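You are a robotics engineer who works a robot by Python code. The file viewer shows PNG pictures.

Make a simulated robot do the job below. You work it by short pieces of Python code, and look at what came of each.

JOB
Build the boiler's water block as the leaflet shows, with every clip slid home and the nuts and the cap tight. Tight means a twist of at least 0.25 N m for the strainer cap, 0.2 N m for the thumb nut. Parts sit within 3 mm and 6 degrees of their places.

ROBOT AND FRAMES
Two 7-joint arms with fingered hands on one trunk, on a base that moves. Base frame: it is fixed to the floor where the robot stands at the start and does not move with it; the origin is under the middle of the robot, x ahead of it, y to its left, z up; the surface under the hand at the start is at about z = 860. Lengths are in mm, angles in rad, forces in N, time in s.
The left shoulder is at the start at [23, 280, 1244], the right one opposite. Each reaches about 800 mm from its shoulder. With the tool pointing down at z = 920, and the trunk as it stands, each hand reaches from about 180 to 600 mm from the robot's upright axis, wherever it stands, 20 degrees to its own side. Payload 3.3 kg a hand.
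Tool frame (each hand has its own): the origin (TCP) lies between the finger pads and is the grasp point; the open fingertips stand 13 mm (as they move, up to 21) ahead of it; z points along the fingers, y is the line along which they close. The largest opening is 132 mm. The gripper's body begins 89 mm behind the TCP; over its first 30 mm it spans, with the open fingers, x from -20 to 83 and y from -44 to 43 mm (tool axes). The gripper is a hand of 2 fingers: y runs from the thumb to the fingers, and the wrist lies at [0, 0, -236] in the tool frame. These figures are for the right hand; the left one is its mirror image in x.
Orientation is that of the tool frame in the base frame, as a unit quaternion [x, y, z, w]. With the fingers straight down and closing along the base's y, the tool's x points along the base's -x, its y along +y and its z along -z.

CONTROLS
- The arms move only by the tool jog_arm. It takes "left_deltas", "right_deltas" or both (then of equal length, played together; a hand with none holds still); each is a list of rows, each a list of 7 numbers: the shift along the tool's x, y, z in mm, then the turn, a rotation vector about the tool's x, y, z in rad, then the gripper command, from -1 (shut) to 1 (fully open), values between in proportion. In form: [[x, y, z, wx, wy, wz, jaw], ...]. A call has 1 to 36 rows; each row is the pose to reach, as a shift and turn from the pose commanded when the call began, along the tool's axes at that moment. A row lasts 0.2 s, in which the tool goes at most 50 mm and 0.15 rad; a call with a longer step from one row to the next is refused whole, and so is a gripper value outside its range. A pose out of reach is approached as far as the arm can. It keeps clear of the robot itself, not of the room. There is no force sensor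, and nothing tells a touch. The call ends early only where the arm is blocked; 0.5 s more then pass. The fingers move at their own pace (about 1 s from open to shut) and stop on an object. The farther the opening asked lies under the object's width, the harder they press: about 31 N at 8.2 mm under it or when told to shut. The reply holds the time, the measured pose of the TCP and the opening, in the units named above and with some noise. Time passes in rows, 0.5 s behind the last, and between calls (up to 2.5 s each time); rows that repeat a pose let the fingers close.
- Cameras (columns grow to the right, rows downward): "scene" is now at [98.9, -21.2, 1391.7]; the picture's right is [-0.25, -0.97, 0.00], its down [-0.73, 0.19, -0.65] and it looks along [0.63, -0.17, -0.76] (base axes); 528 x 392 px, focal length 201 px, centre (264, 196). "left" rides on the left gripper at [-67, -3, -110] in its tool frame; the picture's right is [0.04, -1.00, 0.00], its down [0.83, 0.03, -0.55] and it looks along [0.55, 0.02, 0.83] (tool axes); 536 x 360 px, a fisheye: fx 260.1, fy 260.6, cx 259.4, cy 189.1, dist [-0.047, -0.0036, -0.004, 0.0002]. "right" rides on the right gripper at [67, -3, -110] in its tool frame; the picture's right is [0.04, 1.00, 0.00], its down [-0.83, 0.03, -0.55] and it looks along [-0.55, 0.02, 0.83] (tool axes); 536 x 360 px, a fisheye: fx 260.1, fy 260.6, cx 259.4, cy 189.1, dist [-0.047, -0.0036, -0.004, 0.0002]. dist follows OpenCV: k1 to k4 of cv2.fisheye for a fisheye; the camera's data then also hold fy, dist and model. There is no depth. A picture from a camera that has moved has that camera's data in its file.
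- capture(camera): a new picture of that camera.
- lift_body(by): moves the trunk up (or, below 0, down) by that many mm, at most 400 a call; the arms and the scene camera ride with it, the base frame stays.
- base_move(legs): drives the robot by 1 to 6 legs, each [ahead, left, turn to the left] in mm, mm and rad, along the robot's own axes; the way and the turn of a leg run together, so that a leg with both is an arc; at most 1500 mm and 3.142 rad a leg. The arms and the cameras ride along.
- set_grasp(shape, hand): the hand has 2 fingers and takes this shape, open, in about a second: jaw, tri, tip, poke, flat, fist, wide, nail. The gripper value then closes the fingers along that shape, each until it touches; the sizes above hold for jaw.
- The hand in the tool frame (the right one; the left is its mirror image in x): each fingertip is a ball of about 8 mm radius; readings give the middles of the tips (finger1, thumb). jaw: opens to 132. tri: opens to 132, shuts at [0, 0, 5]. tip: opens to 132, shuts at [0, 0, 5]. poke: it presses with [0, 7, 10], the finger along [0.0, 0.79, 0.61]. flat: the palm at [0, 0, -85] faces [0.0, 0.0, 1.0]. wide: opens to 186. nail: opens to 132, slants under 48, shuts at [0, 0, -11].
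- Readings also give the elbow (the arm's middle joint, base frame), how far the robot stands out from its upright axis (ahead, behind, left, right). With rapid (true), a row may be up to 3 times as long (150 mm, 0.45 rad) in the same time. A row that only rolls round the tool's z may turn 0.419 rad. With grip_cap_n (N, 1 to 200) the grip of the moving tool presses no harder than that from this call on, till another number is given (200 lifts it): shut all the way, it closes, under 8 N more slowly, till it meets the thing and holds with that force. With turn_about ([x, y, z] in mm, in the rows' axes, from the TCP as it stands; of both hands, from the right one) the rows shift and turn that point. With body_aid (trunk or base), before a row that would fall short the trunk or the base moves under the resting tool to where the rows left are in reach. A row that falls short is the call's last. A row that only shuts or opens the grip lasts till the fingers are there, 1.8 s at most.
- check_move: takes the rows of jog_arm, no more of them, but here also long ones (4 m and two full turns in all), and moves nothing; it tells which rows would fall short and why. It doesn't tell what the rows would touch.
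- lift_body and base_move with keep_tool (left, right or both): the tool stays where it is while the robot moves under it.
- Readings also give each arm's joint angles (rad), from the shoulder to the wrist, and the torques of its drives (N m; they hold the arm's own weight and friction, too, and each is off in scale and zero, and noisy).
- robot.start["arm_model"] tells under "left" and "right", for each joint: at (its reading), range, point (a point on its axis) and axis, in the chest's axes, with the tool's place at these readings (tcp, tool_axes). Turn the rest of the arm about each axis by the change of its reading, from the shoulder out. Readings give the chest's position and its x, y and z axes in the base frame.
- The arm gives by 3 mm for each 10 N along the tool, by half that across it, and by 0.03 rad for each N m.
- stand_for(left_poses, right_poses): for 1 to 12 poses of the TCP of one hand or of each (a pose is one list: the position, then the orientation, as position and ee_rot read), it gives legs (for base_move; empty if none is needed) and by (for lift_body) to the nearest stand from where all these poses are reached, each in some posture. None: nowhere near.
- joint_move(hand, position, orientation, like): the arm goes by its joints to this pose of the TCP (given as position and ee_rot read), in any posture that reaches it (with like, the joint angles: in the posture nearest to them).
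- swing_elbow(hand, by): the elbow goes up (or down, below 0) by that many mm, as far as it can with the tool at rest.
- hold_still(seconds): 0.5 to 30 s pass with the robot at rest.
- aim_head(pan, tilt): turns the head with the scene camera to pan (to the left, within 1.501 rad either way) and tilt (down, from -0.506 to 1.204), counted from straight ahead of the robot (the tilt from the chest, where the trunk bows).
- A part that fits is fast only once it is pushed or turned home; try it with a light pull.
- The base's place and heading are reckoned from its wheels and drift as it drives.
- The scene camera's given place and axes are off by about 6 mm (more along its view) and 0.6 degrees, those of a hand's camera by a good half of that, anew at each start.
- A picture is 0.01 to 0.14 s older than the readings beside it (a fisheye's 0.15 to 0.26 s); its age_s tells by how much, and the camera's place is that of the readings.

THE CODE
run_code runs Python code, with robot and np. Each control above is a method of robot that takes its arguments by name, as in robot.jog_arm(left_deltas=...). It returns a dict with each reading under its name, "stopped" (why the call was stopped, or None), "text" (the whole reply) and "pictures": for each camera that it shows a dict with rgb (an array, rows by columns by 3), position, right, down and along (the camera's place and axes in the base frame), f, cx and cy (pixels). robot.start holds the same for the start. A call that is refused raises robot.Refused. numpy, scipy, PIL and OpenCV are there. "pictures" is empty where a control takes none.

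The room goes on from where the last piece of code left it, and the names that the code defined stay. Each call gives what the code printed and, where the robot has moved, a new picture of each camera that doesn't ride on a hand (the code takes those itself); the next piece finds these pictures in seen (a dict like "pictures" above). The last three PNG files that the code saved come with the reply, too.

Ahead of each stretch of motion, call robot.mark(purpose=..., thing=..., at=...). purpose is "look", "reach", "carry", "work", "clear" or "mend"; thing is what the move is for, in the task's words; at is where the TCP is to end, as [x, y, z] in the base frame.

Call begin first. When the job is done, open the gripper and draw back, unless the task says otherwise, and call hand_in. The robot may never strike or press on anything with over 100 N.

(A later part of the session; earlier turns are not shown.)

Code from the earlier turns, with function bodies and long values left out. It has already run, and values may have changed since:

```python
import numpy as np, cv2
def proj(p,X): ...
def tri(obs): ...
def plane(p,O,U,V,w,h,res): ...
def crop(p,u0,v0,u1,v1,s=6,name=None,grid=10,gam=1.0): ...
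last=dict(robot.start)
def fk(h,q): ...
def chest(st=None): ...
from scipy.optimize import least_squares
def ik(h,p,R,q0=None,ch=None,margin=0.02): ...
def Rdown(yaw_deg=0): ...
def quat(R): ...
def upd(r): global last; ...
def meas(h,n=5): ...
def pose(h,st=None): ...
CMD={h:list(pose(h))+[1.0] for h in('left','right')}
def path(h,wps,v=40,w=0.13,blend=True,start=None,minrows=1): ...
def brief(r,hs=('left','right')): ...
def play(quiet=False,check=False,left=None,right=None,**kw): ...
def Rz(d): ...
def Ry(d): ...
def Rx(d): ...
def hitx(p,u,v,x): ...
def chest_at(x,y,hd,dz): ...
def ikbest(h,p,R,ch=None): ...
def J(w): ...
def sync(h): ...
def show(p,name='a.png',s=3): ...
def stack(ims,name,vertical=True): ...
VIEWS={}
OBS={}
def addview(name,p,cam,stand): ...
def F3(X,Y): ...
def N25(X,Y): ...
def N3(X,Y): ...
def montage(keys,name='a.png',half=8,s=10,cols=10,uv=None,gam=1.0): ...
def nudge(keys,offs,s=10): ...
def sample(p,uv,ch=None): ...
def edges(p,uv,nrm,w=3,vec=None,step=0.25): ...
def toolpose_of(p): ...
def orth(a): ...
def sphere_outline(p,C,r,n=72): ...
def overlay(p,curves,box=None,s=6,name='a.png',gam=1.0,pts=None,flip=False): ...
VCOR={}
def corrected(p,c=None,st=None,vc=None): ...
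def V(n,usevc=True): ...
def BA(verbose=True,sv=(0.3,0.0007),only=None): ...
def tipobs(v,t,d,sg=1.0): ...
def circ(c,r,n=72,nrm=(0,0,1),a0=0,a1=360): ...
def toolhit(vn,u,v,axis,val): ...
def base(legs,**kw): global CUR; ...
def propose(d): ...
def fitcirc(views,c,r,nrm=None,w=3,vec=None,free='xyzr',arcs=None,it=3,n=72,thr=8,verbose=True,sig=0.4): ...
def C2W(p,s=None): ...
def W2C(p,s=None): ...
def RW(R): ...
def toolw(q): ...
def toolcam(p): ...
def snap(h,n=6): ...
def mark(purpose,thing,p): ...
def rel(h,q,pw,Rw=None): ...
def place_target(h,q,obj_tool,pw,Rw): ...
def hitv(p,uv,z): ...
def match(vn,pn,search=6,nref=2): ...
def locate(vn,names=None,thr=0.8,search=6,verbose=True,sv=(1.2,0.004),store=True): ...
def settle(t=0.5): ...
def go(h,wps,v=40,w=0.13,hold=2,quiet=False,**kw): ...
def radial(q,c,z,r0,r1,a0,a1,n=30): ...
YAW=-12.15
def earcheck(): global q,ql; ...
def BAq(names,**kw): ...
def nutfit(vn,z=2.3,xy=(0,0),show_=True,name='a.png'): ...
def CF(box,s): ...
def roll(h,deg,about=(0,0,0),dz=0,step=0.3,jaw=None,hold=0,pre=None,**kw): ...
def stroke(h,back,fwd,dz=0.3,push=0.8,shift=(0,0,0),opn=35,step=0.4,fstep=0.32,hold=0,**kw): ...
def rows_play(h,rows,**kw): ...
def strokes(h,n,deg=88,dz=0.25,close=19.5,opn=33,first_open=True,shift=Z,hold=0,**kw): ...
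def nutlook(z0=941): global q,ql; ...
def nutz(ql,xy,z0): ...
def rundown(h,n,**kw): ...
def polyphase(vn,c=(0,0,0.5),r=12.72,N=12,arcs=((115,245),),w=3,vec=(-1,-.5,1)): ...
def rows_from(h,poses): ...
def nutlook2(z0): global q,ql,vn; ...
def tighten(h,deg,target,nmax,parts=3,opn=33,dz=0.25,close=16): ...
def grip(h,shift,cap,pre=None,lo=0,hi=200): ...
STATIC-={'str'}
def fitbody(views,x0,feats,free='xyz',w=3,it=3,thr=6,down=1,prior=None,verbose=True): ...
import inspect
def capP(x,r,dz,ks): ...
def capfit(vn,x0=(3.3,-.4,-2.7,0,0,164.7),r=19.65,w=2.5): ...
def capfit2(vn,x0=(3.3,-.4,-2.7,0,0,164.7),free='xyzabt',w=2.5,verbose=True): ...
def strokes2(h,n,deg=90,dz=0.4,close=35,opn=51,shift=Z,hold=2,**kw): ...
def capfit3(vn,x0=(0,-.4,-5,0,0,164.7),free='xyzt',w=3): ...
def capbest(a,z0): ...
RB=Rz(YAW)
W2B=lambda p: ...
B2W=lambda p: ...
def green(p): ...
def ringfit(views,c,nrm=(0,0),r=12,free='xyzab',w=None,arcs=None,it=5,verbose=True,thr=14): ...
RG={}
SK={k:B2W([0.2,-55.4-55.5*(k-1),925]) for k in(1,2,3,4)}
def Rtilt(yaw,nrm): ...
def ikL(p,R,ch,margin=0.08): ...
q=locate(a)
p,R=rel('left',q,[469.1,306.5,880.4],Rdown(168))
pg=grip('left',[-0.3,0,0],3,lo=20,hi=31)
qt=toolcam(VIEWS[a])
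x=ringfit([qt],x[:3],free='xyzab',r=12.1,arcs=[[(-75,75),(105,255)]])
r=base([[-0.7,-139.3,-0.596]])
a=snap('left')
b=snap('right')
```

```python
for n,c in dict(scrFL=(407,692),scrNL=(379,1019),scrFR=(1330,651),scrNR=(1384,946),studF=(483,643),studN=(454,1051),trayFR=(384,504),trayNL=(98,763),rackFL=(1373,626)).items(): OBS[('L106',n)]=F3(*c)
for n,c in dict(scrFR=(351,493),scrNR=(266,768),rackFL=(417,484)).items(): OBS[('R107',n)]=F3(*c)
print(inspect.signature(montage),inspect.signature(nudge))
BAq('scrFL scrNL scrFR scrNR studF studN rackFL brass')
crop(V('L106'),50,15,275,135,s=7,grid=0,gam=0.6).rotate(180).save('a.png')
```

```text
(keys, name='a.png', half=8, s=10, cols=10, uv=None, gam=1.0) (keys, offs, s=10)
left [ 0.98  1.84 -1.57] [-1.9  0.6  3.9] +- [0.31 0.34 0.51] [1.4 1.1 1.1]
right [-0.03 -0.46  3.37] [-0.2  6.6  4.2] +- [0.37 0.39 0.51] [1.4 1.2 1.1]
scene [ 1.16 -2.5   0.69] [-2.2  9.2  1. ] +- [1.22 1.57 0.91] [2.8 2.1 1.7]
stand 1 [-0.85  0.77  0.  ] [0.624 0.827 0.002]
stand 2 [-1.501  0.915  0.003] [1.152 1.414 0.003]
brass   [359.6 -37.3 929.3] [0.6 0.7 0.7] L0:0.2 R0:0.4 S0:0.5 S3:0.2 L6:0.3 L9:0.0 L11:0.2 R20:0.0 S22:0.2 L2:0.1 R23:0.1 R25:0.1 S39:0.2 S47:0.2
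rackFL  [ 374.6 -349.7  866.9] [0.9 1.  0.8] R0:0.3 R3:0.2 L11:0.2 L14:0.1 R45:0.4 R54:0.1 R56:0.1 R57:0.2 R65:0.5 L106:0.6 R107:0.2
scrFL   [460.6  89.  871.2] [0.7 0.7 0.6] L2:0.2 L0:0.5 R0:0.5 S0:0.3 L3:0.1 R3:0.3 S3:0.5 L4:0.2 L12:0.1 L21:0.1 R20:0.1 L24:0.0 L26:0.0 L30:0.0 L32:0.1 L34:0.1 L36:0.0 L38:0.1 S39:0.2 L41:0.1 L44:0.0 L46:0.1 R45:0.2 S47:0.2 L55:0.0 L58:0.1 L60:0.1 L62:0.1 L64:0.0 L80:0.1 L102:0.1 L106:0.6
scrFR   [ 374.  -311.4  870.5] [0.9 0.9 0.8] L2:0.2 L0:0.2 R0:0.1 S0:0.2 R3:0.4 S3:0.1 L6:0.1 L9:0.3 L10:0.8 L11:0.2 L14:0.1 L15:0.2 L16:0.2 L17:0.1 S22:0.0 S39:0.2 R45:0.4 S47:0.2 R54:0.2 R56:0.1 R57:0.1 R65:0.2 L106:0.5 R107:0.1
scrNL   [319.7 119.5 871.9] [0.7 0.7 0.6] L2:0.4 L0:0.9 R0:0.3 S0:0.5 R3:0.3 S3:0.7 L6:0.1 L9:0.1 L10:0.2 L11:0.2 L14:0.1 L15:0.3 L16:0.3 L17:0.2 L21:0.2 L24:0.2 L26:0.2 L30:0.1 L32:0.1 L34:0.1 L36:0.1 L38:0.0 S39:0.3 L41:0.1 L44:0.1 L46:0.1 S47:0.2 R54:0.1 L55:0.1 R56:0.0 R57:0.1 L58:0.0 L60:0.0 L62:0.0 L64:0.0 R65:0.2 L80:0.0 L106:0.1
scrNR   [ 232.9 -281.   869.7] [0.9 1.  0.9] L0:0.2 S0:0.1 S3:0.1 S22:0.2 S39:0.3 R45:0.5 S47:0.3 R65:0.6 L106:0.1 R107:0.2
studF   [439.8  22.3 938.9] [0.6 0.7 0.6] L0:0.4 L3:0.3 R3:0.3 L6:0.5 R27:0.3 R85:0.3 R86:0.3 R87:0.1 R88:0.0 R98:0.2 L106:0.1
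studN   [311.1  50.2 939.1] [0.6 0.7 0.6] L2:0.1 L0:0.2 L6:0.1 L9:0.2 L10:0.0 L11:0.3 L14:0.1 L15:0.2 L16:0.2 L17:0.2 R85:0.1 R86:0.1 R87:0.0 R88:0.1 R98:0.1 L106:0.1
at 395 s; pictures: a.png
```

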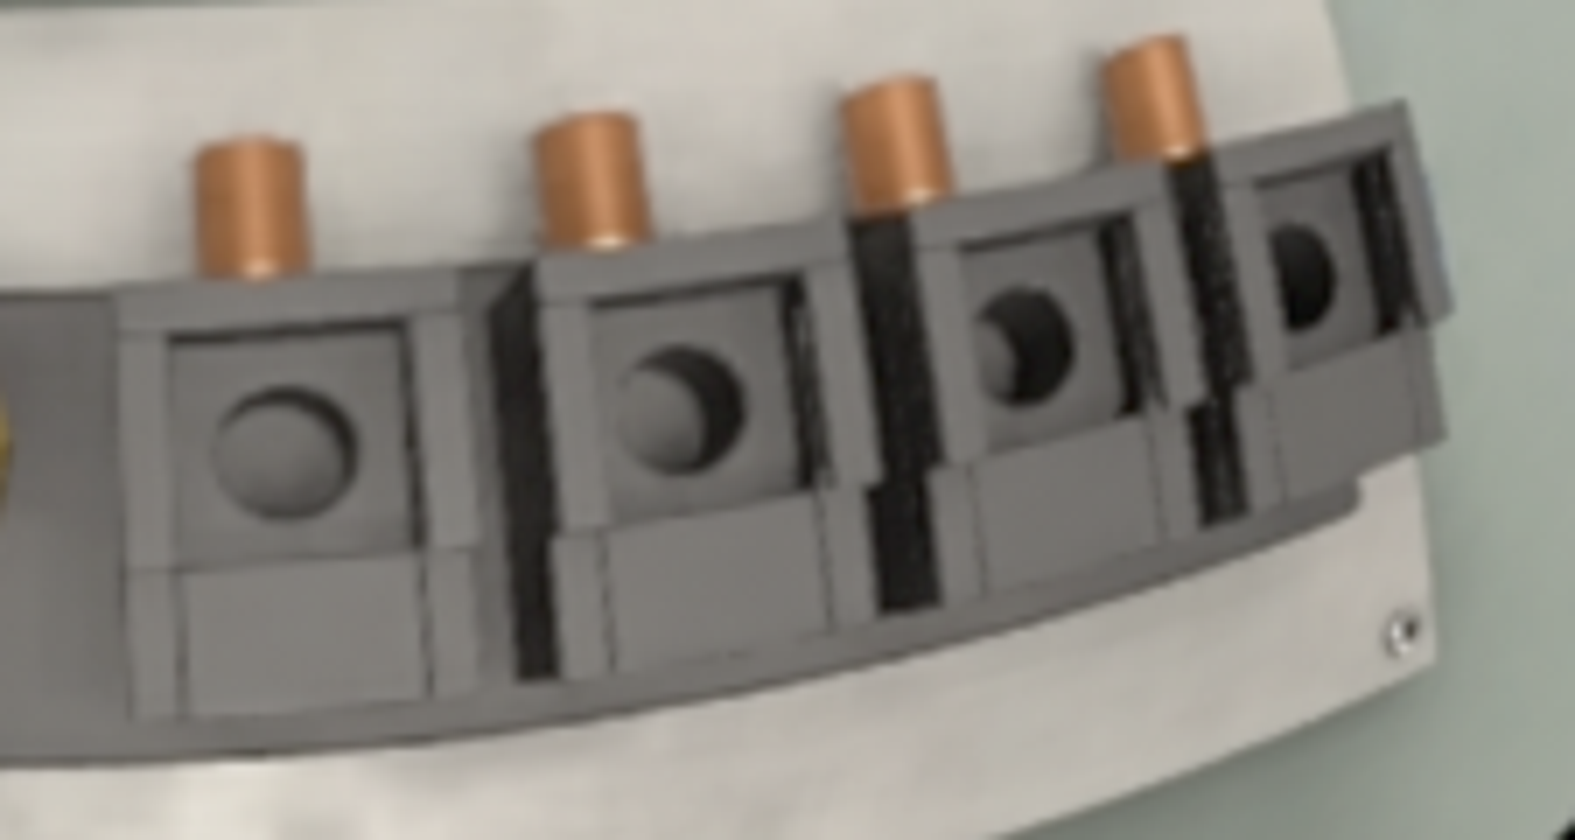

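```python
OB=np.array([359.5,-37.2,0])
SP=dict(x0=0.2,y0=-55.4,pitch=55.0,zt=924.8,zp=919.0,zf=910.5,rb=9.3,wo=21.3,wi=15.4,xb=21.6,xf=-34.6,yaw=0.0)
def skc(k,z,S=None):
    S=S or SP;return B2W(Rz(S['yaw'])@np.array([S['x0'],S['y0']-S['pitch']*(k-1),0])+[0,0,z])
def skedges(k,S,which):
    c=skc(k,0,S);Rm=Rz(YAW+S['yaw']);L=[]
    def seg(a,b,n=5):
        a,b=np.array(a,float),np.array(b,float);t=np.linspace(.15,.85,n)[:,None];P=c+(a+(b-a)*t)@Rm.T;d=Rm@(b-a);L.append((P,np.tile(d/np.linalg.norm(d),(n,1))))
    zt,zp,wo,wi,xb,xf=[S[n] for n in('zt','zp','wo','wi','xb','xf')]
    if 'b' in which:
        P=circ(c+[0,0,S['zf']],S['rb'],16);L.append((P,np.cross([0,0,1],(P-c-[0,0,S['zf']])/S['rb'])))
    if 'B' in which: seg((xb,-wo,zt),(xb,wo,zt),7)
    if 'I' in which: seg((wi,-wi,zt),(wi,wi,zt),6)
    if 'L' in which: seg((-wi,wo,zt),(xb,wo,zt),6)
    if 'R' in which: seg((-wi,-wo,zt),(xb,-wo,zt),6)
    if 'l' in which: seg((-wi,wi,zt),(wi,wi,zt),6)
    if 'r' in which: seg((-wi,-wi,zt),(wi,-wi,zt),6)
    if 'F' in which: seg((xf,-wo,zp),(xf,wo,zp),7)
    if 'P' in which: seg((-wi,-wi,zp),(-wi,wi,zp),6)
    if 'M' in which: seg((xf,wo,zp),(-wi,wo,zp),4)
    if 'N' in which: seg((xf,-wo,zp),(-wi,-wo,zp),4)
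    return np.vstack([l[0] for l in L]),np.vstack([l[1] for l in L])
ALL='bBILRlrFPMN'
def skover(q,ks,box=None,s=7,name='a.png',extra=[]):
    return overlay(q,[proj(q,np.vstack([skedges(k,SP,ALL)[0] for k in ks]))]+extra,box=box,s=s,name=name,flip=True,gam=0.6)
skover(V('L106'),[1,2,3,4],box=(50,15,275,135))
skover(V('R85'),[1,2],box=(250,0,430,150),name='b.png');
```

```text
at 395 s; pictures: a.png, b.png
```

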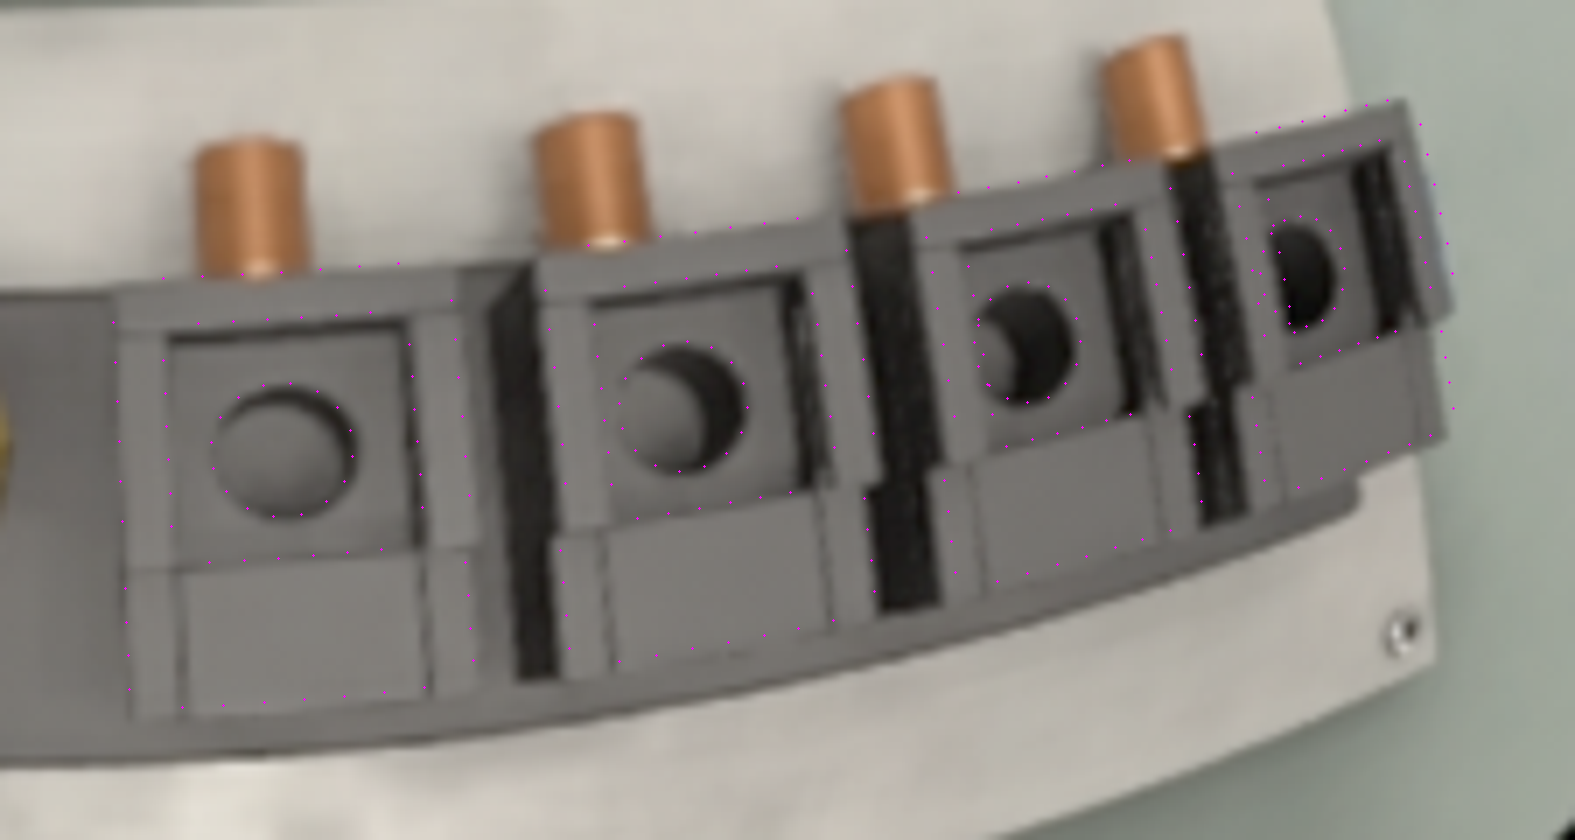

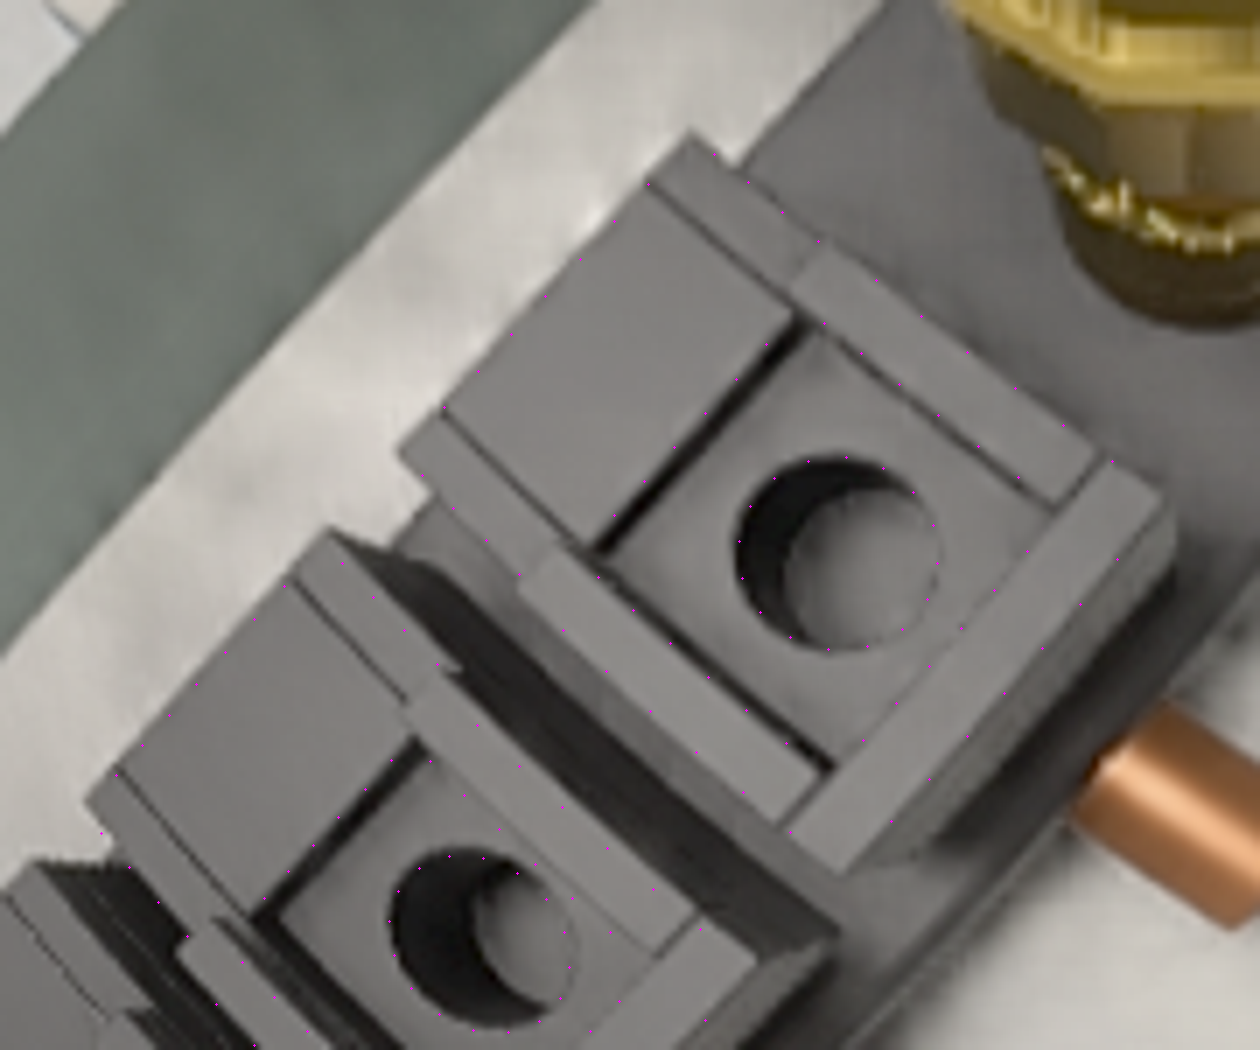

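```python
def skfit(spec,free=(),sv=(0.8,0.002),w=2.0,it=3,thr=4,store=False,verbose=True,excl=None):
    """spec: {view:[(k,which),...]}"""
    S=dict(SP);vs=list(spec);VC={v:np.array(VCOR.get(v,np.zeros(6))) for v in vs};V0={v:VC[v].copy() for v in vs}
    for i in range(it):
        D={}
        for v in vs:
            q=corrected(VIEWS[v],vc=VC[v]);E=[skedges(k,S,wh) for k,wh in spec[v]];P=np.vstack([e[0] for e in E]);T=np.vstack([e[1] for e in E])
            uv=proj(q,P);t2=proj(q,P+T*.2)-uv;nr=np.c_[t2[:,1],-t2[:,0]];nr/=np.linalg.norm(nr,axis=1)[:,None]
            e,g=edges(q,uv,nr,w if i==0 else min(w,1.75),None);ok=(g>thr)&(uv[:,0]>3)&(uv[:,0]<532)&(uv[:,1]>3)&(uv[:,1]<356)
            if excl is not None: ok&=~excl(v,uv)
            D[v]=(e,nr,ok)
        def un(y):
            S2=dict(S);S2.update(zip(free,y[:len(free)]));return S2,{v:y[len(free)+6*j:len(free)+6*j+6] for j,v in enumerate(vs)}
        def F(y):
            S2,W=un(y);r=[]
            for v in vs:
                q=corrected(VIEWS[v],vc=W[v]);P=np.vstack([skedges(k,S2,wh)[0] for k,wh in spec[v]]);e,nr,ok=D[v]
                r.append(((proj(q,P)-e)*nr).sum(1)[ok]/0.5)
            return np.concatenate(r+[(W[v]-V0[v])/([sv[0]]*3+[sv[1]]*3) for v in vs])
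        s=least_squares(F,np.r_[[S[f] for f in free],np.concatenate([VC[v] for v in vs])],loss='cauchy',x_scale='jac');S,VC=un(s.x)
    if verbose:
        print({f:round(float(S[f]),2) for f in free})
        for v in vs: print(v,VC[v][:3].round(1),(VC[v][3:]*1000).round(1),'n',D[v][2].sum())
        print('med px',(np.median(np.abs(s.fun))*0.5).round(2))
    if store: VCOR.update(VC)
    return S
S=skfit({'L106':[(1,ALL),(2,ALL),(3,'bBILRrFPMN'),(4,'BILRrFPMN')],'R85':[(1,ALL),(2,ALL)],'R98':[(1,ALL)],'R78':[(1,ALL)],'R86':[(1,ALL)],'R100':[(1,'BLRFMN'),(2,'BLRFMN')]},free=list(SP),it=4)
```

```text
{'x0': -0.05, 'y0': -55.68, 'pitch': 54.2, 'zt': 923.65, 'zp': 917.42, 'zf': 909.73, 'rb': 9.71, 'wo': 21.74, 'wi': 15.63, 'xb': 21.82, 'xf': -35.81, 'yaw': -0.0}
L106 [-0.2 -0.1  0.7] [ 2.  -0.6 -0.4] n 260
R85 [-0.7  1.5 -0.2] [ 0.8  0.4 -0.2] n 126
R98 [0.1 0.4 0.2] [1.2 0.3 0.4] n 70
R78 [0.  0.1 0.2] [ 0.3 -0.1 -0.3] n 74
R86 [ 1.2 -0.4 -0.3] [ 0.1  0.9 -0. ] n 73
R100 [ 0.  -0.1 -0.1] [-0.7  0.1 -0.6] n 64
med px 0.18
at 395 s; pictures: none, as the robot has not moved
```

```python
SP.update(S);SK={k:skc(k,SP['zt']) for k in(1,2,3,4)};print(SK)
ringt=np.array([-0.75,-1.15,4.6])
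def ring_over(k,yaw,z,via=[]):
    Rw=Rdown(yaw);pw=np.r_[SK[k][:2],z]-Rw@ringt
    go('left',via+[(W2C(pw+[0,0,20]),RW(Rw),-1),(W2C(pw),RW(Rw),-1)],hold=3)
    return ring_look(k)
def nongreen(vn):
    G=green(VIEWS[vn]);a=VIEWS[vn]['rgb'].astype(float);pur=(a[...,2]-a[...,1]>7)&(a[...,0]-a[...,1]>2)
    m=cv2.dilate(((G>18)|pur).astype(np.uint8),np.ones((7,7)))
    return lambda v,uv:m[np.clip(uv[:,1].round().astype(int),0,359),np.clip(uv[:,0].round().astype(int),0,535)]>0
def ring_look(k,name='a.png'):
    global ringt
    a=snap('left');q=locate(a,verbose=False)
    skfit({a:[(j,ALL) for j in(k-1,k,k+1) if 1<=j<=4]},sv=(1.5,0.003),w=3,it=4,store=True,excl=nongreen(a));q=V(a)
    qt=toolcam(VIEWS[a]);x=ringfit([qt],ringt,free='xyzab',r=12.1,arcs=[[(-75,75),(105,255)]]);ringt=x[:3]
    tp,tR=toolw(q);pw=tp+tR@ringt;print('ring - socket (block axes)',((pw-SK[k])@RB).round(2))
    skover(q,[j for j in(k-1,k,k+1) if 1<=j<=4],box=(130,60,400,250),s=5,name=name,extra=[proj(q,circ(np.r_[SK[k][:2],pw[2]],12.1,40))])
    return q
mark('carry','green O-ring',W2C(np.r_[SK[1][:2],939]))
q=ring_over(1,125,945)
```

```text
{1: array([347.727, -91.617, 923.647]), 2: array([ 336.319, -144.599,  923.647]), 3: array([ 324.91 , -197.581,  923.647]), 4: array([ 313.501, -250.563,  923.647])}
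t=397.4 stopped=None
 left p=[349.7 -95.2 950.6] err=[ 1.  -0.6  1. ] rot_err=[-0.002  0.001  0.002] w=24.7 q=[ 1.94  0.3  -1.91  2.39 -1.17  0.07  1.68]
pic-reading [-1.  -0.5 -0.3]
L109
{}
L109 [-0.3  1.2 -1.3] [-0.2 -2.3  0.2] n 88
med px 0.37
ring [ 0.13 -0.86  5.42 12.1 ] [0.033 0.026] tilt 2.4 n [50] med 0.14
ring - socket (block axes) [ 0.85 -0.34 20.12]
at 397 s; pictures: scene, a.png
```

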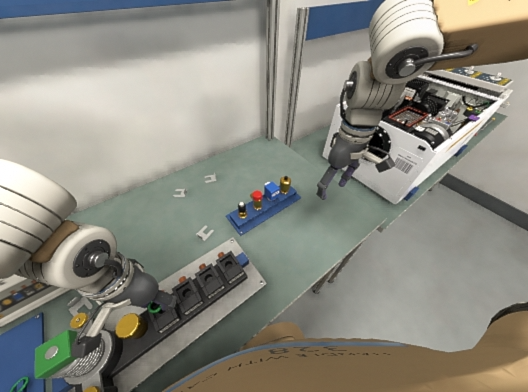

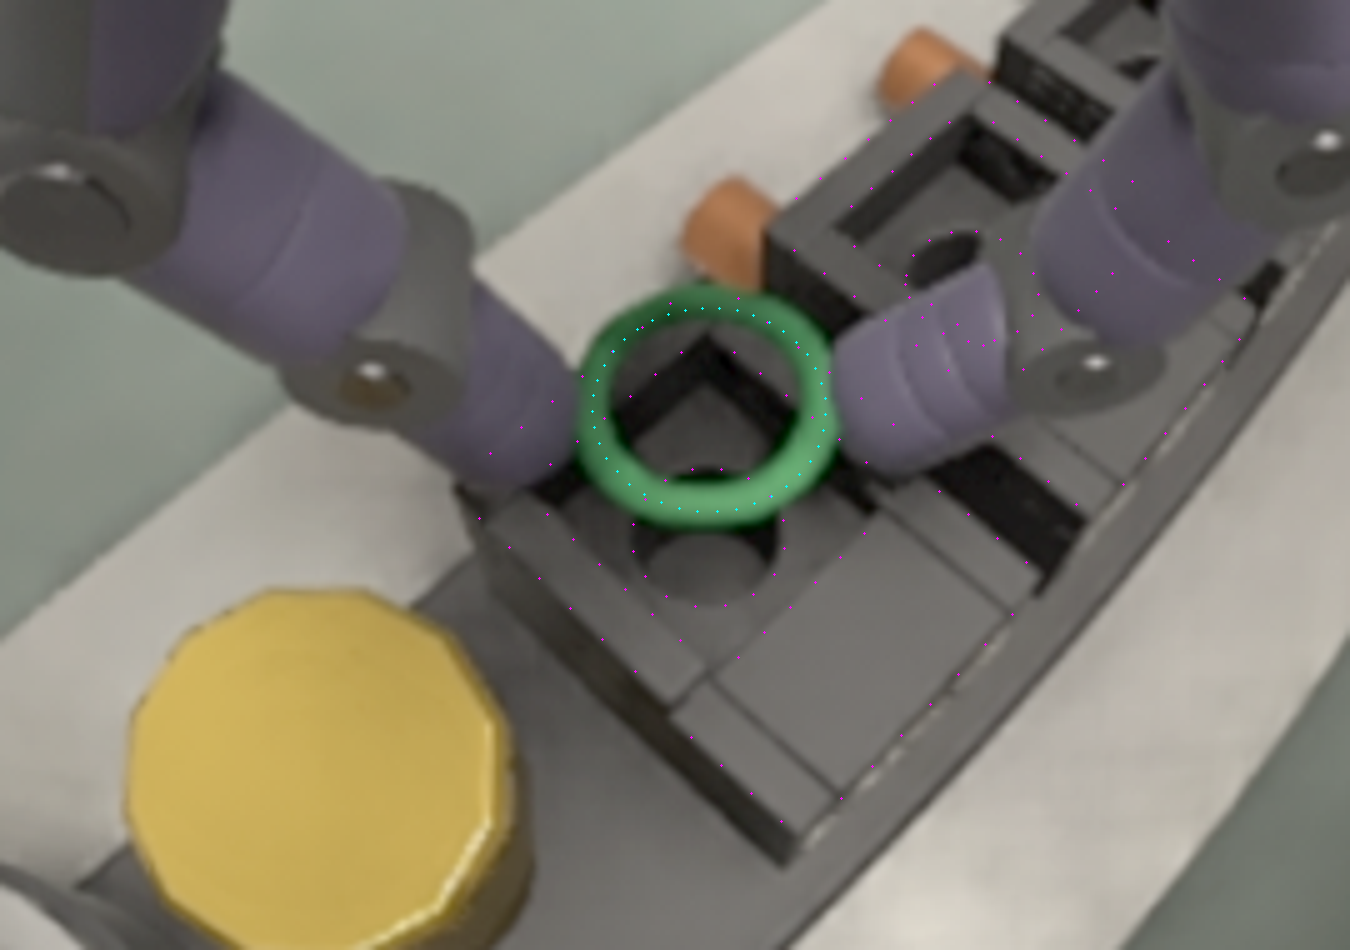

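```python
def ring_down(k,q,z=933.3):
    tp,tR=toolw(q);p,_=rel('left',q,np.r_[SK[k][:2],z]-tR@ringt);R=CMD['left'][1]
    go('left',[(p+[0,0,4],R,-1),(p,R,-1)],v=6,hold=2)
    return ring_look(k)
q=ring_down(1,q)
```

```text
t=398.7 stopped=None
 left p=[348.9 -95.3 939.4] err=[ 1.  -1.2  0.3] rot_err=[-0.002  0.001  0.002] w=24.3 q=[ 1.91  0.29 -1.93  2.38 -1.17  0.03  1.68]
pic-reading [-0.8  0.1  0.7]
L110
{}
L110 [ 0.4  1.4 -1.1] [ 0.4 -3.2  1.7] n 85
med px 0.33
ring [-0.14 -0.92  4.72 12.1 ] [0.034 0.008] tilt 2.0 n [50] med 0.15
ring - socket (block axes) [ 0.77  0.38 10.42]
at 399 s; pictures: scene, a.png
```

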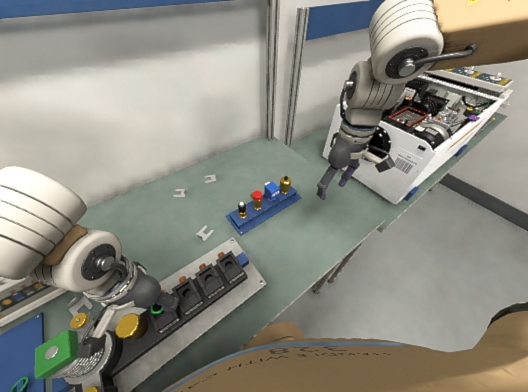

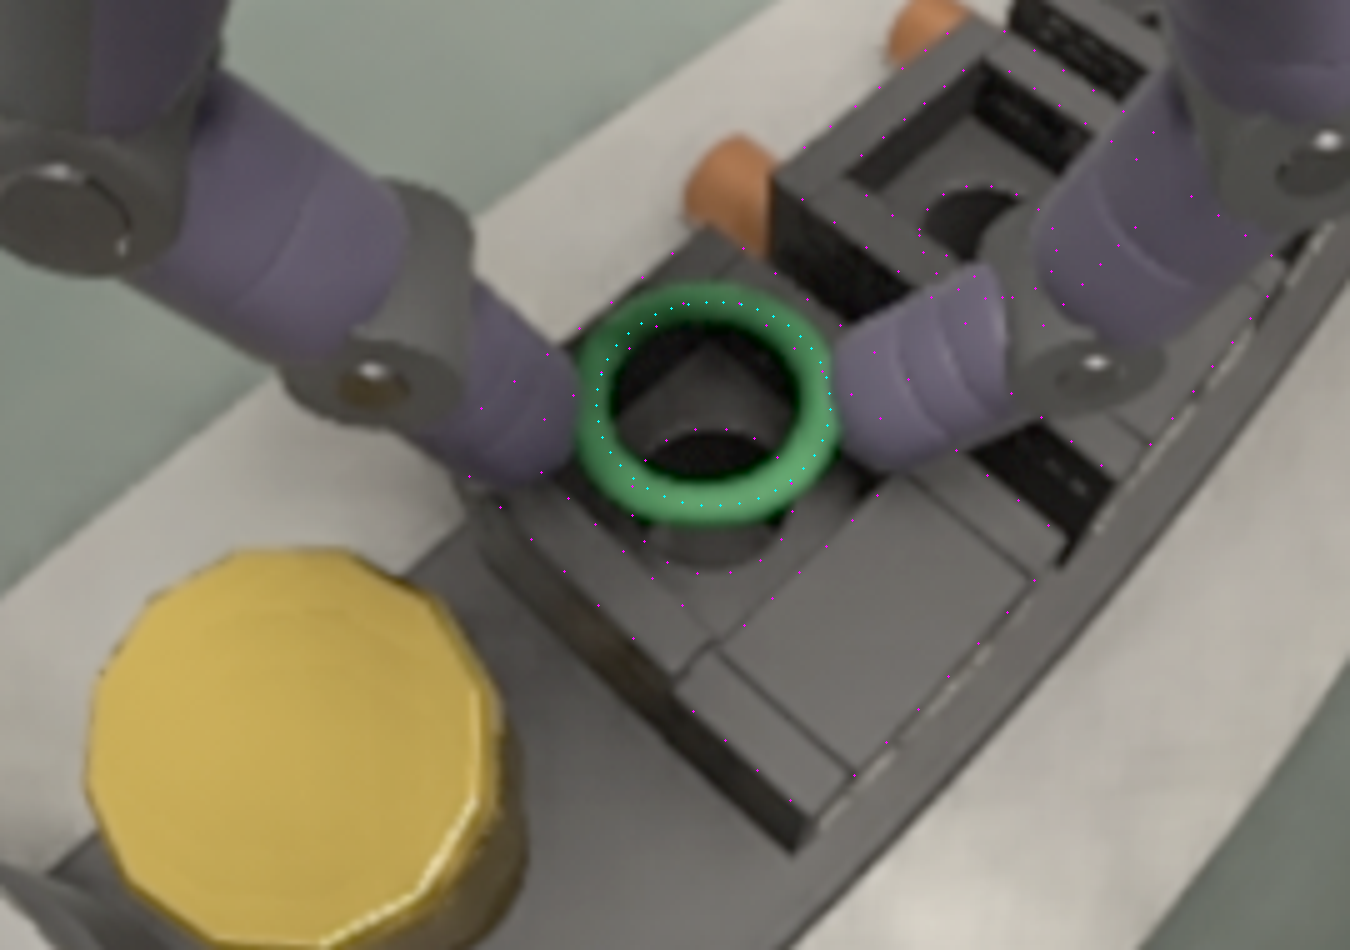

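```python
def ring_drop(k,q,z=933.0,name='a.png'):
    tp,tR=toolw(q);p,_=rel('left',q,np.r_[SK[k][:2],z]-tR@ringt);R=CMD['left'][1]
    play(left=[[p,R,-1]]*2+[[p,R,J(34)]]*3)
    a=snap('left');q=locate(a,verbose=False)
    skfit({a:[(j,ALL) for j in(k-1,k,k+1) if 1<=j<=4]},sv=(1.5,0.003),w=3,it=4,store=True,excl=nongreen(a),verbose=False);q=V(a)
    x=ringfit([q],np.r_[SK[k][:2],911.8],free='xyzab',r=12.1);print('ring - socket',((x[:3]-SK[k])@RB).round(2))
    overlay(q,[proj(q,circ(x[:3],12.1,40,(x[4],x[5],1)))],box=(170,80,350,220),s=7,name=name,flip=True,gam=0.7)
    return q
q=ring_drop(1,q)
```

```text
t=400.5 stopped=None
 left p=[347.3 -94.7 940.1] err=[ 0.2 -0.4  2. ] rot_err=[-0.002  0.001  0.002] w=34.3 q=[ 1.91  0.28 -1.93  2.38 -1.17  0.03  1.68]
pic-reading [-0.  -1.2 -1.2]
L111
ring [348.66 -93.15 909.75  12.1 ] [-0.046  0.025] tilt 3.0 n [60] med 0.14
ring - socket [  1.23  -1.3  -13.89]
at 400 s; pictures: scene, a.png
```

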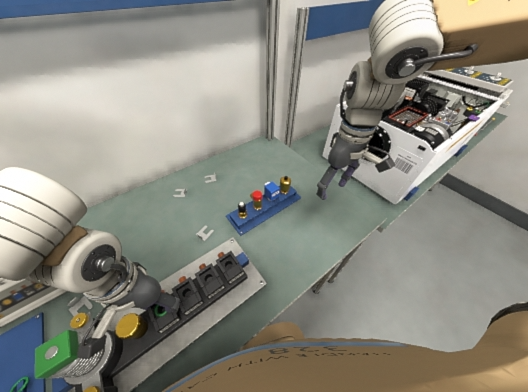

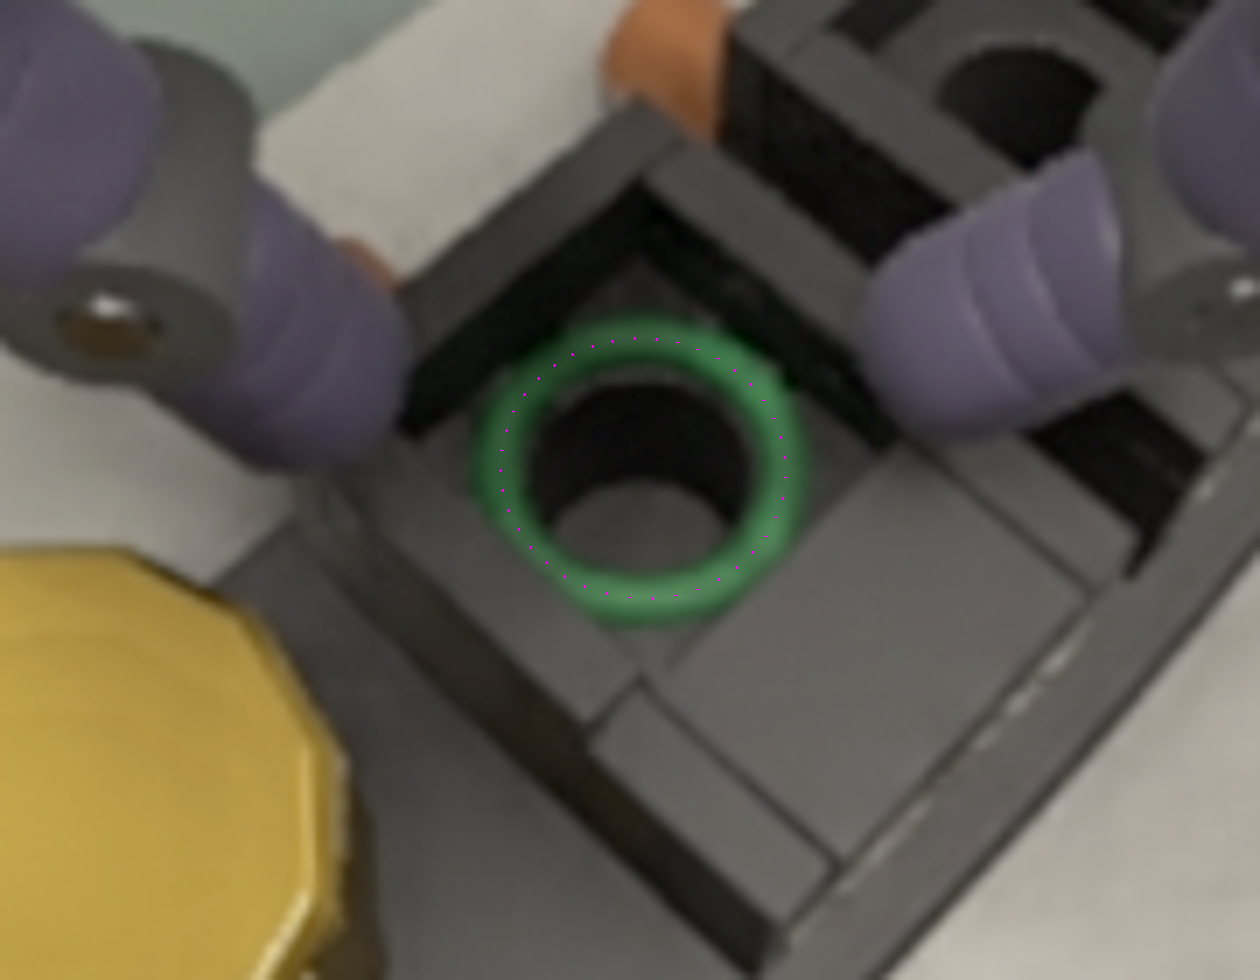

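```python
def ring_approach(j,Rw,via,opn=37,h=20):
    c=RG[j][:3];pw=c-Rw[:,2]*5.2
    mark('reach','green O-ring',W2C(pw))
    wps=via+[(W2C(pw-Rw[:,2]*(h+25)),RW(Rw),J(opn)),(W2C(pw-Rw[:,2]*h),RW(Rw),J(opn))]
    play(left=path('left',wps),check=True)
    go('left',wps,hold=3)
    a=snap('left');q=locate(a);print(toolw(q)[0])
    x=ringfit([q],c,RG[j][4:],free='xyzab',r=12.15)
    x=ringfit([q],c,RG[j][4:],free='xy',r=12.15)
    show(q,'a.png');return q,x
wv=lambda x,y,z,yaw,j:(W2C([x,y,z]),RW(Rdown(yaw)),j)
STATIC.discard('g2');STATIC.discard('brass')
q,x=ring_approach(2,Rdown(168),[wv(355,-92,962,127,J(37)),wv(425,-55,975,138,J(37)),wv(468,50,972,152,J(37)),wv(470,200,945,166,J(37))])
```

```text
left hand would fall short: row 10, 11, 12, 13, 14 (row 10: joint 3, 5 at its end (1 is at the shoulder); short by 29.0 mm and 0.052 rad; another posture of the arm reaches the last pose; with body_aid the robot looks for a place from which the rows are in reach)
left fingertips at the last pose, as now bent (base frame): [[463.0, 228.0, 896.0], [474.0, 278.0, 896.0]]
t=403.7 stopped=None
 left p=[471.8 139.8 956.7] err=[   4.1 -111.7   56. ] rot_err=[ 0.002 -0.    -0.13 ] w=36.1 q=[ 2.59  1.4  -2.57  2.46 -1.46  0.09  1.24]
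pic-reading [ 0.9 -0.1 -1.7]
L112
L112 corr [ 0.4  0.6 -1.1] [1.6 0.9 0.4] scrFL:0.1 trayFR:0.1 trayNL:0.1
[470.396 142.629 954.666]
ring [465.96 254.01 875.22  12.15] [-0.013  0.024] tilt 1.6 n [60] med 0.03
ring [465.88 253.86 875.54  12.15] [0.014 0.047] tilt 2.8 n [60] med 0.09
at 404 s; pictures: scene, a.png
```

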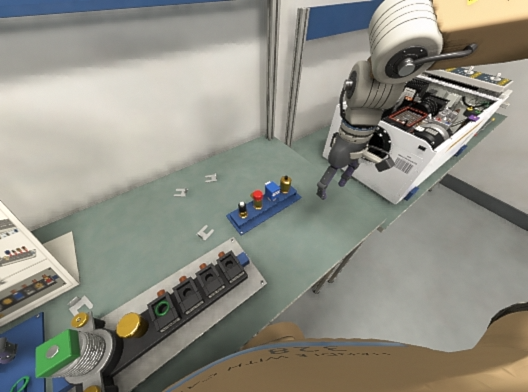

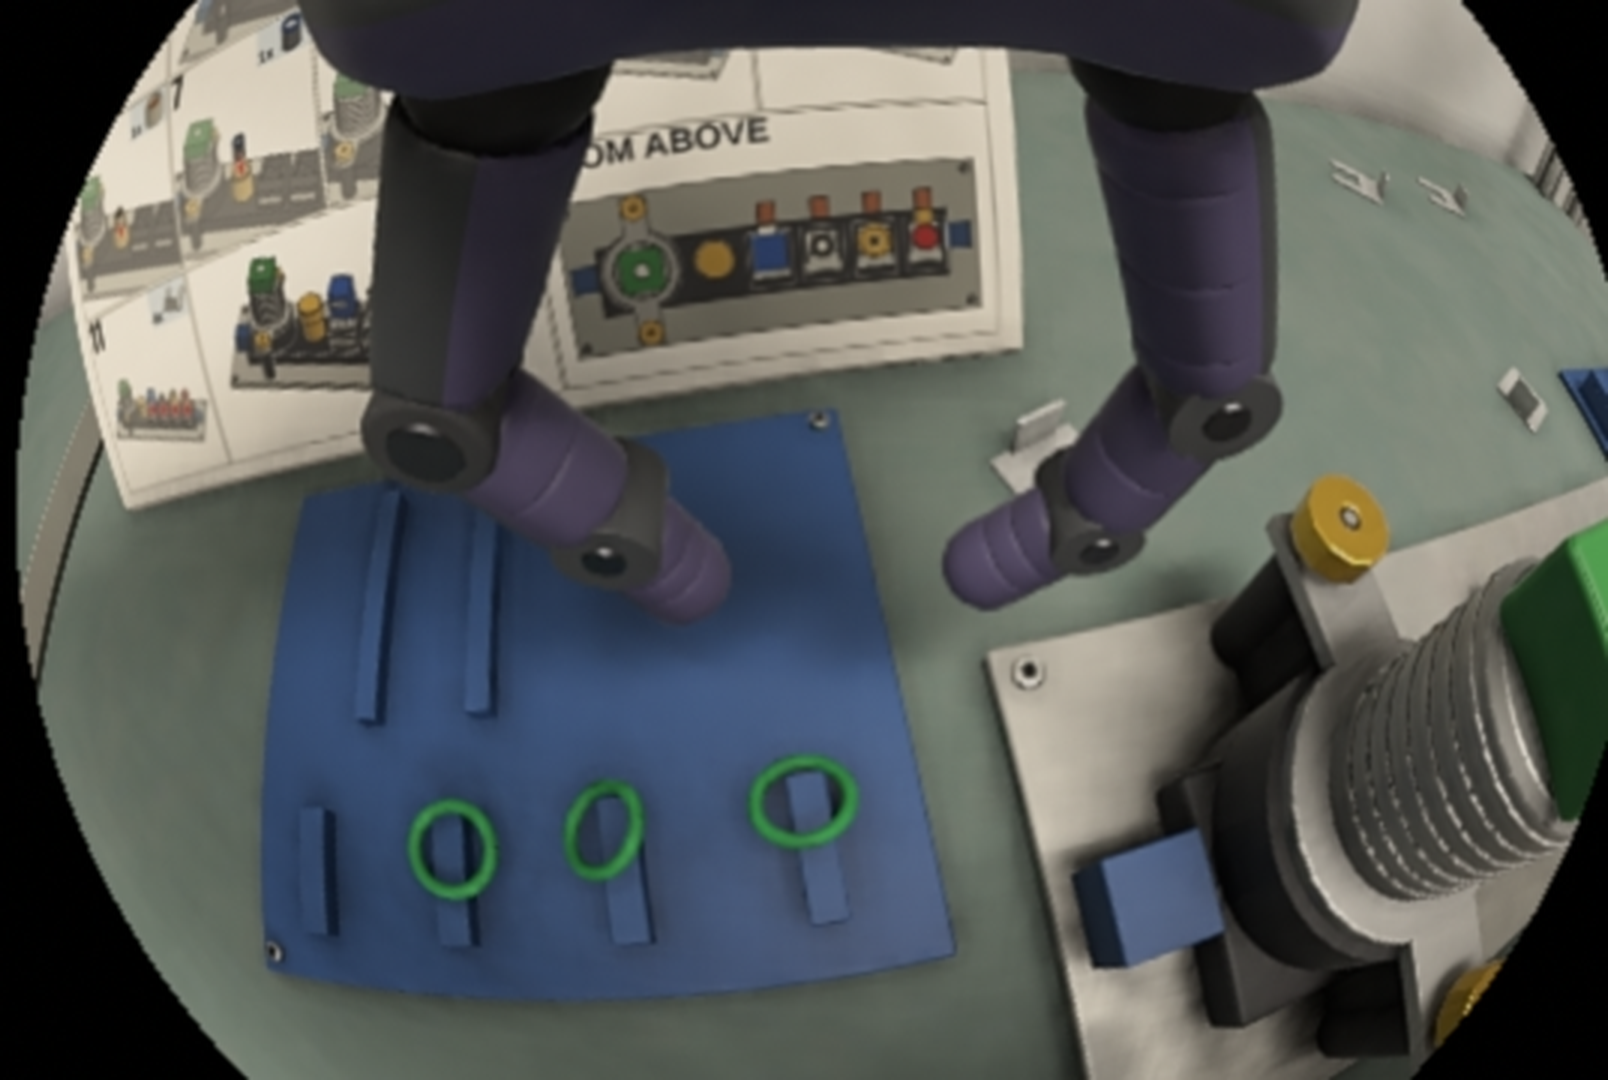

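```python
print(last['text'][:900])
sync('left');print(CMD['left'])
q0=np.array(last['left_joint angles'])
T=[('g2',RG[2][:3]+[0,0,5],Rdown(168)),('g3v',RG[3][:3]+[0,0,5],Rdown(56.6)),('g3t',RG[3][:3]+[0,0,5],Rtilt(56.6,RG[3][4:])),('g4v',RG[4][:3]+[0,0,5],Rdown(180)),('g4t',RG[4][:3]+[0,0,5],Rtilt(180,RG[4][4:])),('via',np.array([470,140,960]),Rdown(160)),('s2',SK[2]+[0,0,15],Rdown(150)),('s4',SK[4]+[0,0,15],Rdown(150))]
cp_,cR_=chest()
for dz in(0,60,120):
    for n,p,R in T:
        s,e=ik('left',W2C(p),RW(R),q0,(cp_+[0,0,dz],cR_),margin=0.1);print(dz,n,s.round(2),round(e,1))
```

```text
t: 403.7
left_position: [471.8, 139.8, 956.7]
left_ee_rot: [0.985, -0.17, 0.0, -0.001]
left_width: 36.1
left_shape: jaw
left_fingertips: [[0.5, 25.4, 4.9], [-0.6, -27.2, 5.6]]
left_joint angles: [2.588, 1.403, -2.567, 2.457, -1.463, 0.087, 1.237]
left_joint torques: [4.83, -7.79, 5.62, 0.27, -0.15, -0.05, 0.05]
left_elbow: [432.8, 337.2, 1287.0]
left hand out of reach, approached as far as the arm can: row 10 (row 10: joint 3, 5 at its end (1 is at the shoulder); short by 28.0 mm and 0.052 rad)
right_position: [212.9, -526.6, 1033.3]
right_ee_rot: [0.104, 0.995, -0.002, 0.0]
right_width: 52.5
right_shape: jaw
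right_fingertips: [[-0.5, 33.8, 5.6], [0.3, -34.3, 3.8]]
right_joint angles: [2.224, 0.597, -2.131, 1.908, -1.237, 0.426, 0.846]
right_joint torques: [11.53, -1.08, 4.93, -1.45, -0.01, -0.07, 0.02]
right_elbow: [9.8, -569.9, 1382.4]
left joints allow a turn about the tool's z of: [4
[array([471.8, 139.8, 956.7]), array([[ 0.942, -0.335,  0.   ],
       [-0.335, -0.942,  0.002],
       [-0.   , -0.002, -1.   ]]), -0.43939393939393945]
0 g2 [ 1.63  1.85 -1.88  2.21 -1.37 -0.17  0.73] 0.0
0 g3v [ 1.67  1.71 -1.93  2.3  -1.37 -0.2  -0.99] 0.0
0 g3t [ 2.02  1.82 -2.25  1.74 -1.37  0.38 -1.63] 0.0
0 g4v [ 2.12  1.48 -2.47  2.38 -1.28 -0.23  1.44] 0.0
0 g4t [ 2.02  1.3  -2.47  2.   -1.22  0.24  1.21] 0.0
0 via [ 2.4   1.26 -2.47  2.41 -1.37  0.08  1.3 ] 16.9
0 s2 [ 1.96  0.11 -1.99  2.16 -1.06  0.11  2.07] 0.0
0 s4 [ 1.91 -0.19 -1.95  1.66 -1.1   0.28  1.92] 0.0
60 g2 [ 2.08  1.87 -2.47  2.06 -1.26 -0.32  0.59] 0.0
60 g3v [ 1.9   1.64 -2.47  2.16 -1.08 -0.33 -1.11] 0.0
60 g3t [ 1.82  1.67 -2.47  1.65 -0.92  0.45 -1.59] 0.0
60 g4v [ 1.79  1.38 -2.47  2.23 -0.97 -0.37  1.31] 0.0
60 g4t [ 1.77  1.2  -2.47  1.87 -0.99  0.19  1.17] 0.0
60 via [ 2.19  1.38 -2.47  2.35 -1.28 -0.13  1.15] 0.0
60 s2 [ 1.77  0.08 -2.06  2.07 -1.06 -0.05  1.99] 0.0
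60 s4 [ 1.74 -0.22 -2.03  1.57 -1.08  0.15  1.87] 0.0
120 g2 [ 1.57  1.57 -2.47  1.92 -0.69 -0.27  0.6 ] 0.0
120 g3v [ 1.54  1.43 -2.47  1.99 -0.68 -0.34 -1.16] 0.0
120 g3t [ 1.39  1.44 -2.47  1.51 -0.42  0.55 -1.44] 0.0
120 g4v [ 1.52  1.24 -2.47  2.05 -0.68 -0.41  1.22] 0.0
120 g4t [ 1.53  1.08 -2.47  1.7  -0.78  0.19  1.15] 0.0
120 via [ 1.9   1.31 -2.47  2.22 -1.03 -0.28  1.05] 0.0
120 s2 [ 1.59  0.06 -2.13  1.93 -1.04 -0.18  1.88] 0.0
120 s4 [ 1.57 -0.26 -2.11  1.44 -1.03  0.06  1.79] 0.0
at 404 s; pictures: none, as the robot has not moved
```

```python
_play=play
def play(quiet=False,check=False,left=None,right=None,**kw):
    r=_play(quiet=quiet,check=check,left=left,right=right,**kw)
    if check:
        if 'every row is in reach' not in r['text']: raise RuntimeError('not in reach')
    elif 'out of reach' in r['text']:
        print([l for l in r['text'].splitlines() if 'out of reach' in l])
        for h,s in(('left',left),('right',right)):
            if s: sync(h)
        raise RuntimeError('fell short')
    return r
r=robot.lift_body(by=120,keep_tool='left');upd(r);print(r['stopped'],r['left_position'],r['left_joint angles'],r['chest position'],r['right_position'])
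sync('left');sync('right')
c=RG[2][:3];Rw=Rdown(168)
wps=[wv(468,225,935,166,J(37)),(W2C(c+[0,0,25]),RW(Rw),J(37))]
play(left=path('left',wps),check=True)
```

```text
None [471.2, 139.1, 955.4] [1.944, 1.285, -2.569, 2.224, -0.981, -0.286, 1.054] [56.8, -88.0, 1361.5] [214.2, -526.6, 1152.8]
every row is in reach
left fingertips at the last pose, as now bent (base frame): [[462.0, 226.0, 896.0], [474.0, 278.0, 896.0]]
at 406 s; pictures: scene
```

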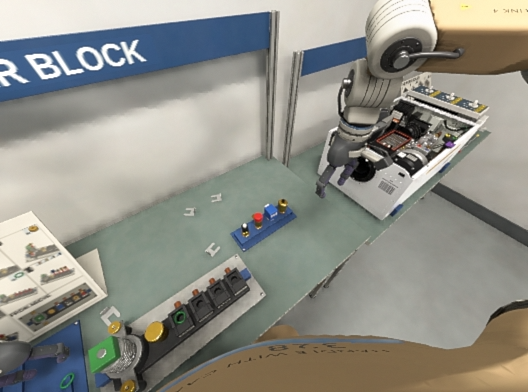

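```python
q,x=ring_approach(2,Rdown(168),[wv(470,200,948,164,J(37))])
```

```text
every row is in reach
left fingertips at the last pose, as now bent (base frame): [[462.0, 226.0, 896.0], [474.0, 278.0, 896.0]]
t=407.9 stopped=None
 left p=[467.4 253.1 901.5] err=[-0.3  1.6  0.8] rot_err=[-0.001  0.006 -0.004] w=36.1 q=[ 1.66  1.66 -2.45  1.96 -0.82 -0.28  0.58]
pic-reading [-1.8 -1.2 -1.8]
L113
too few {'scrFL': array([ 69.136, 199.157])}
[464.055 254.535 900.625]
ring [464.35 252.43 876.16  12.15] [-0.014 -0.   ] tilt 0.8 n [60] med 0.08
ring [464.63 252.38 875.54  12.15] [0.014 0.047] tilt 2.8 n [60] med 0.18
at 408 s; pictures: scene, a.png
```

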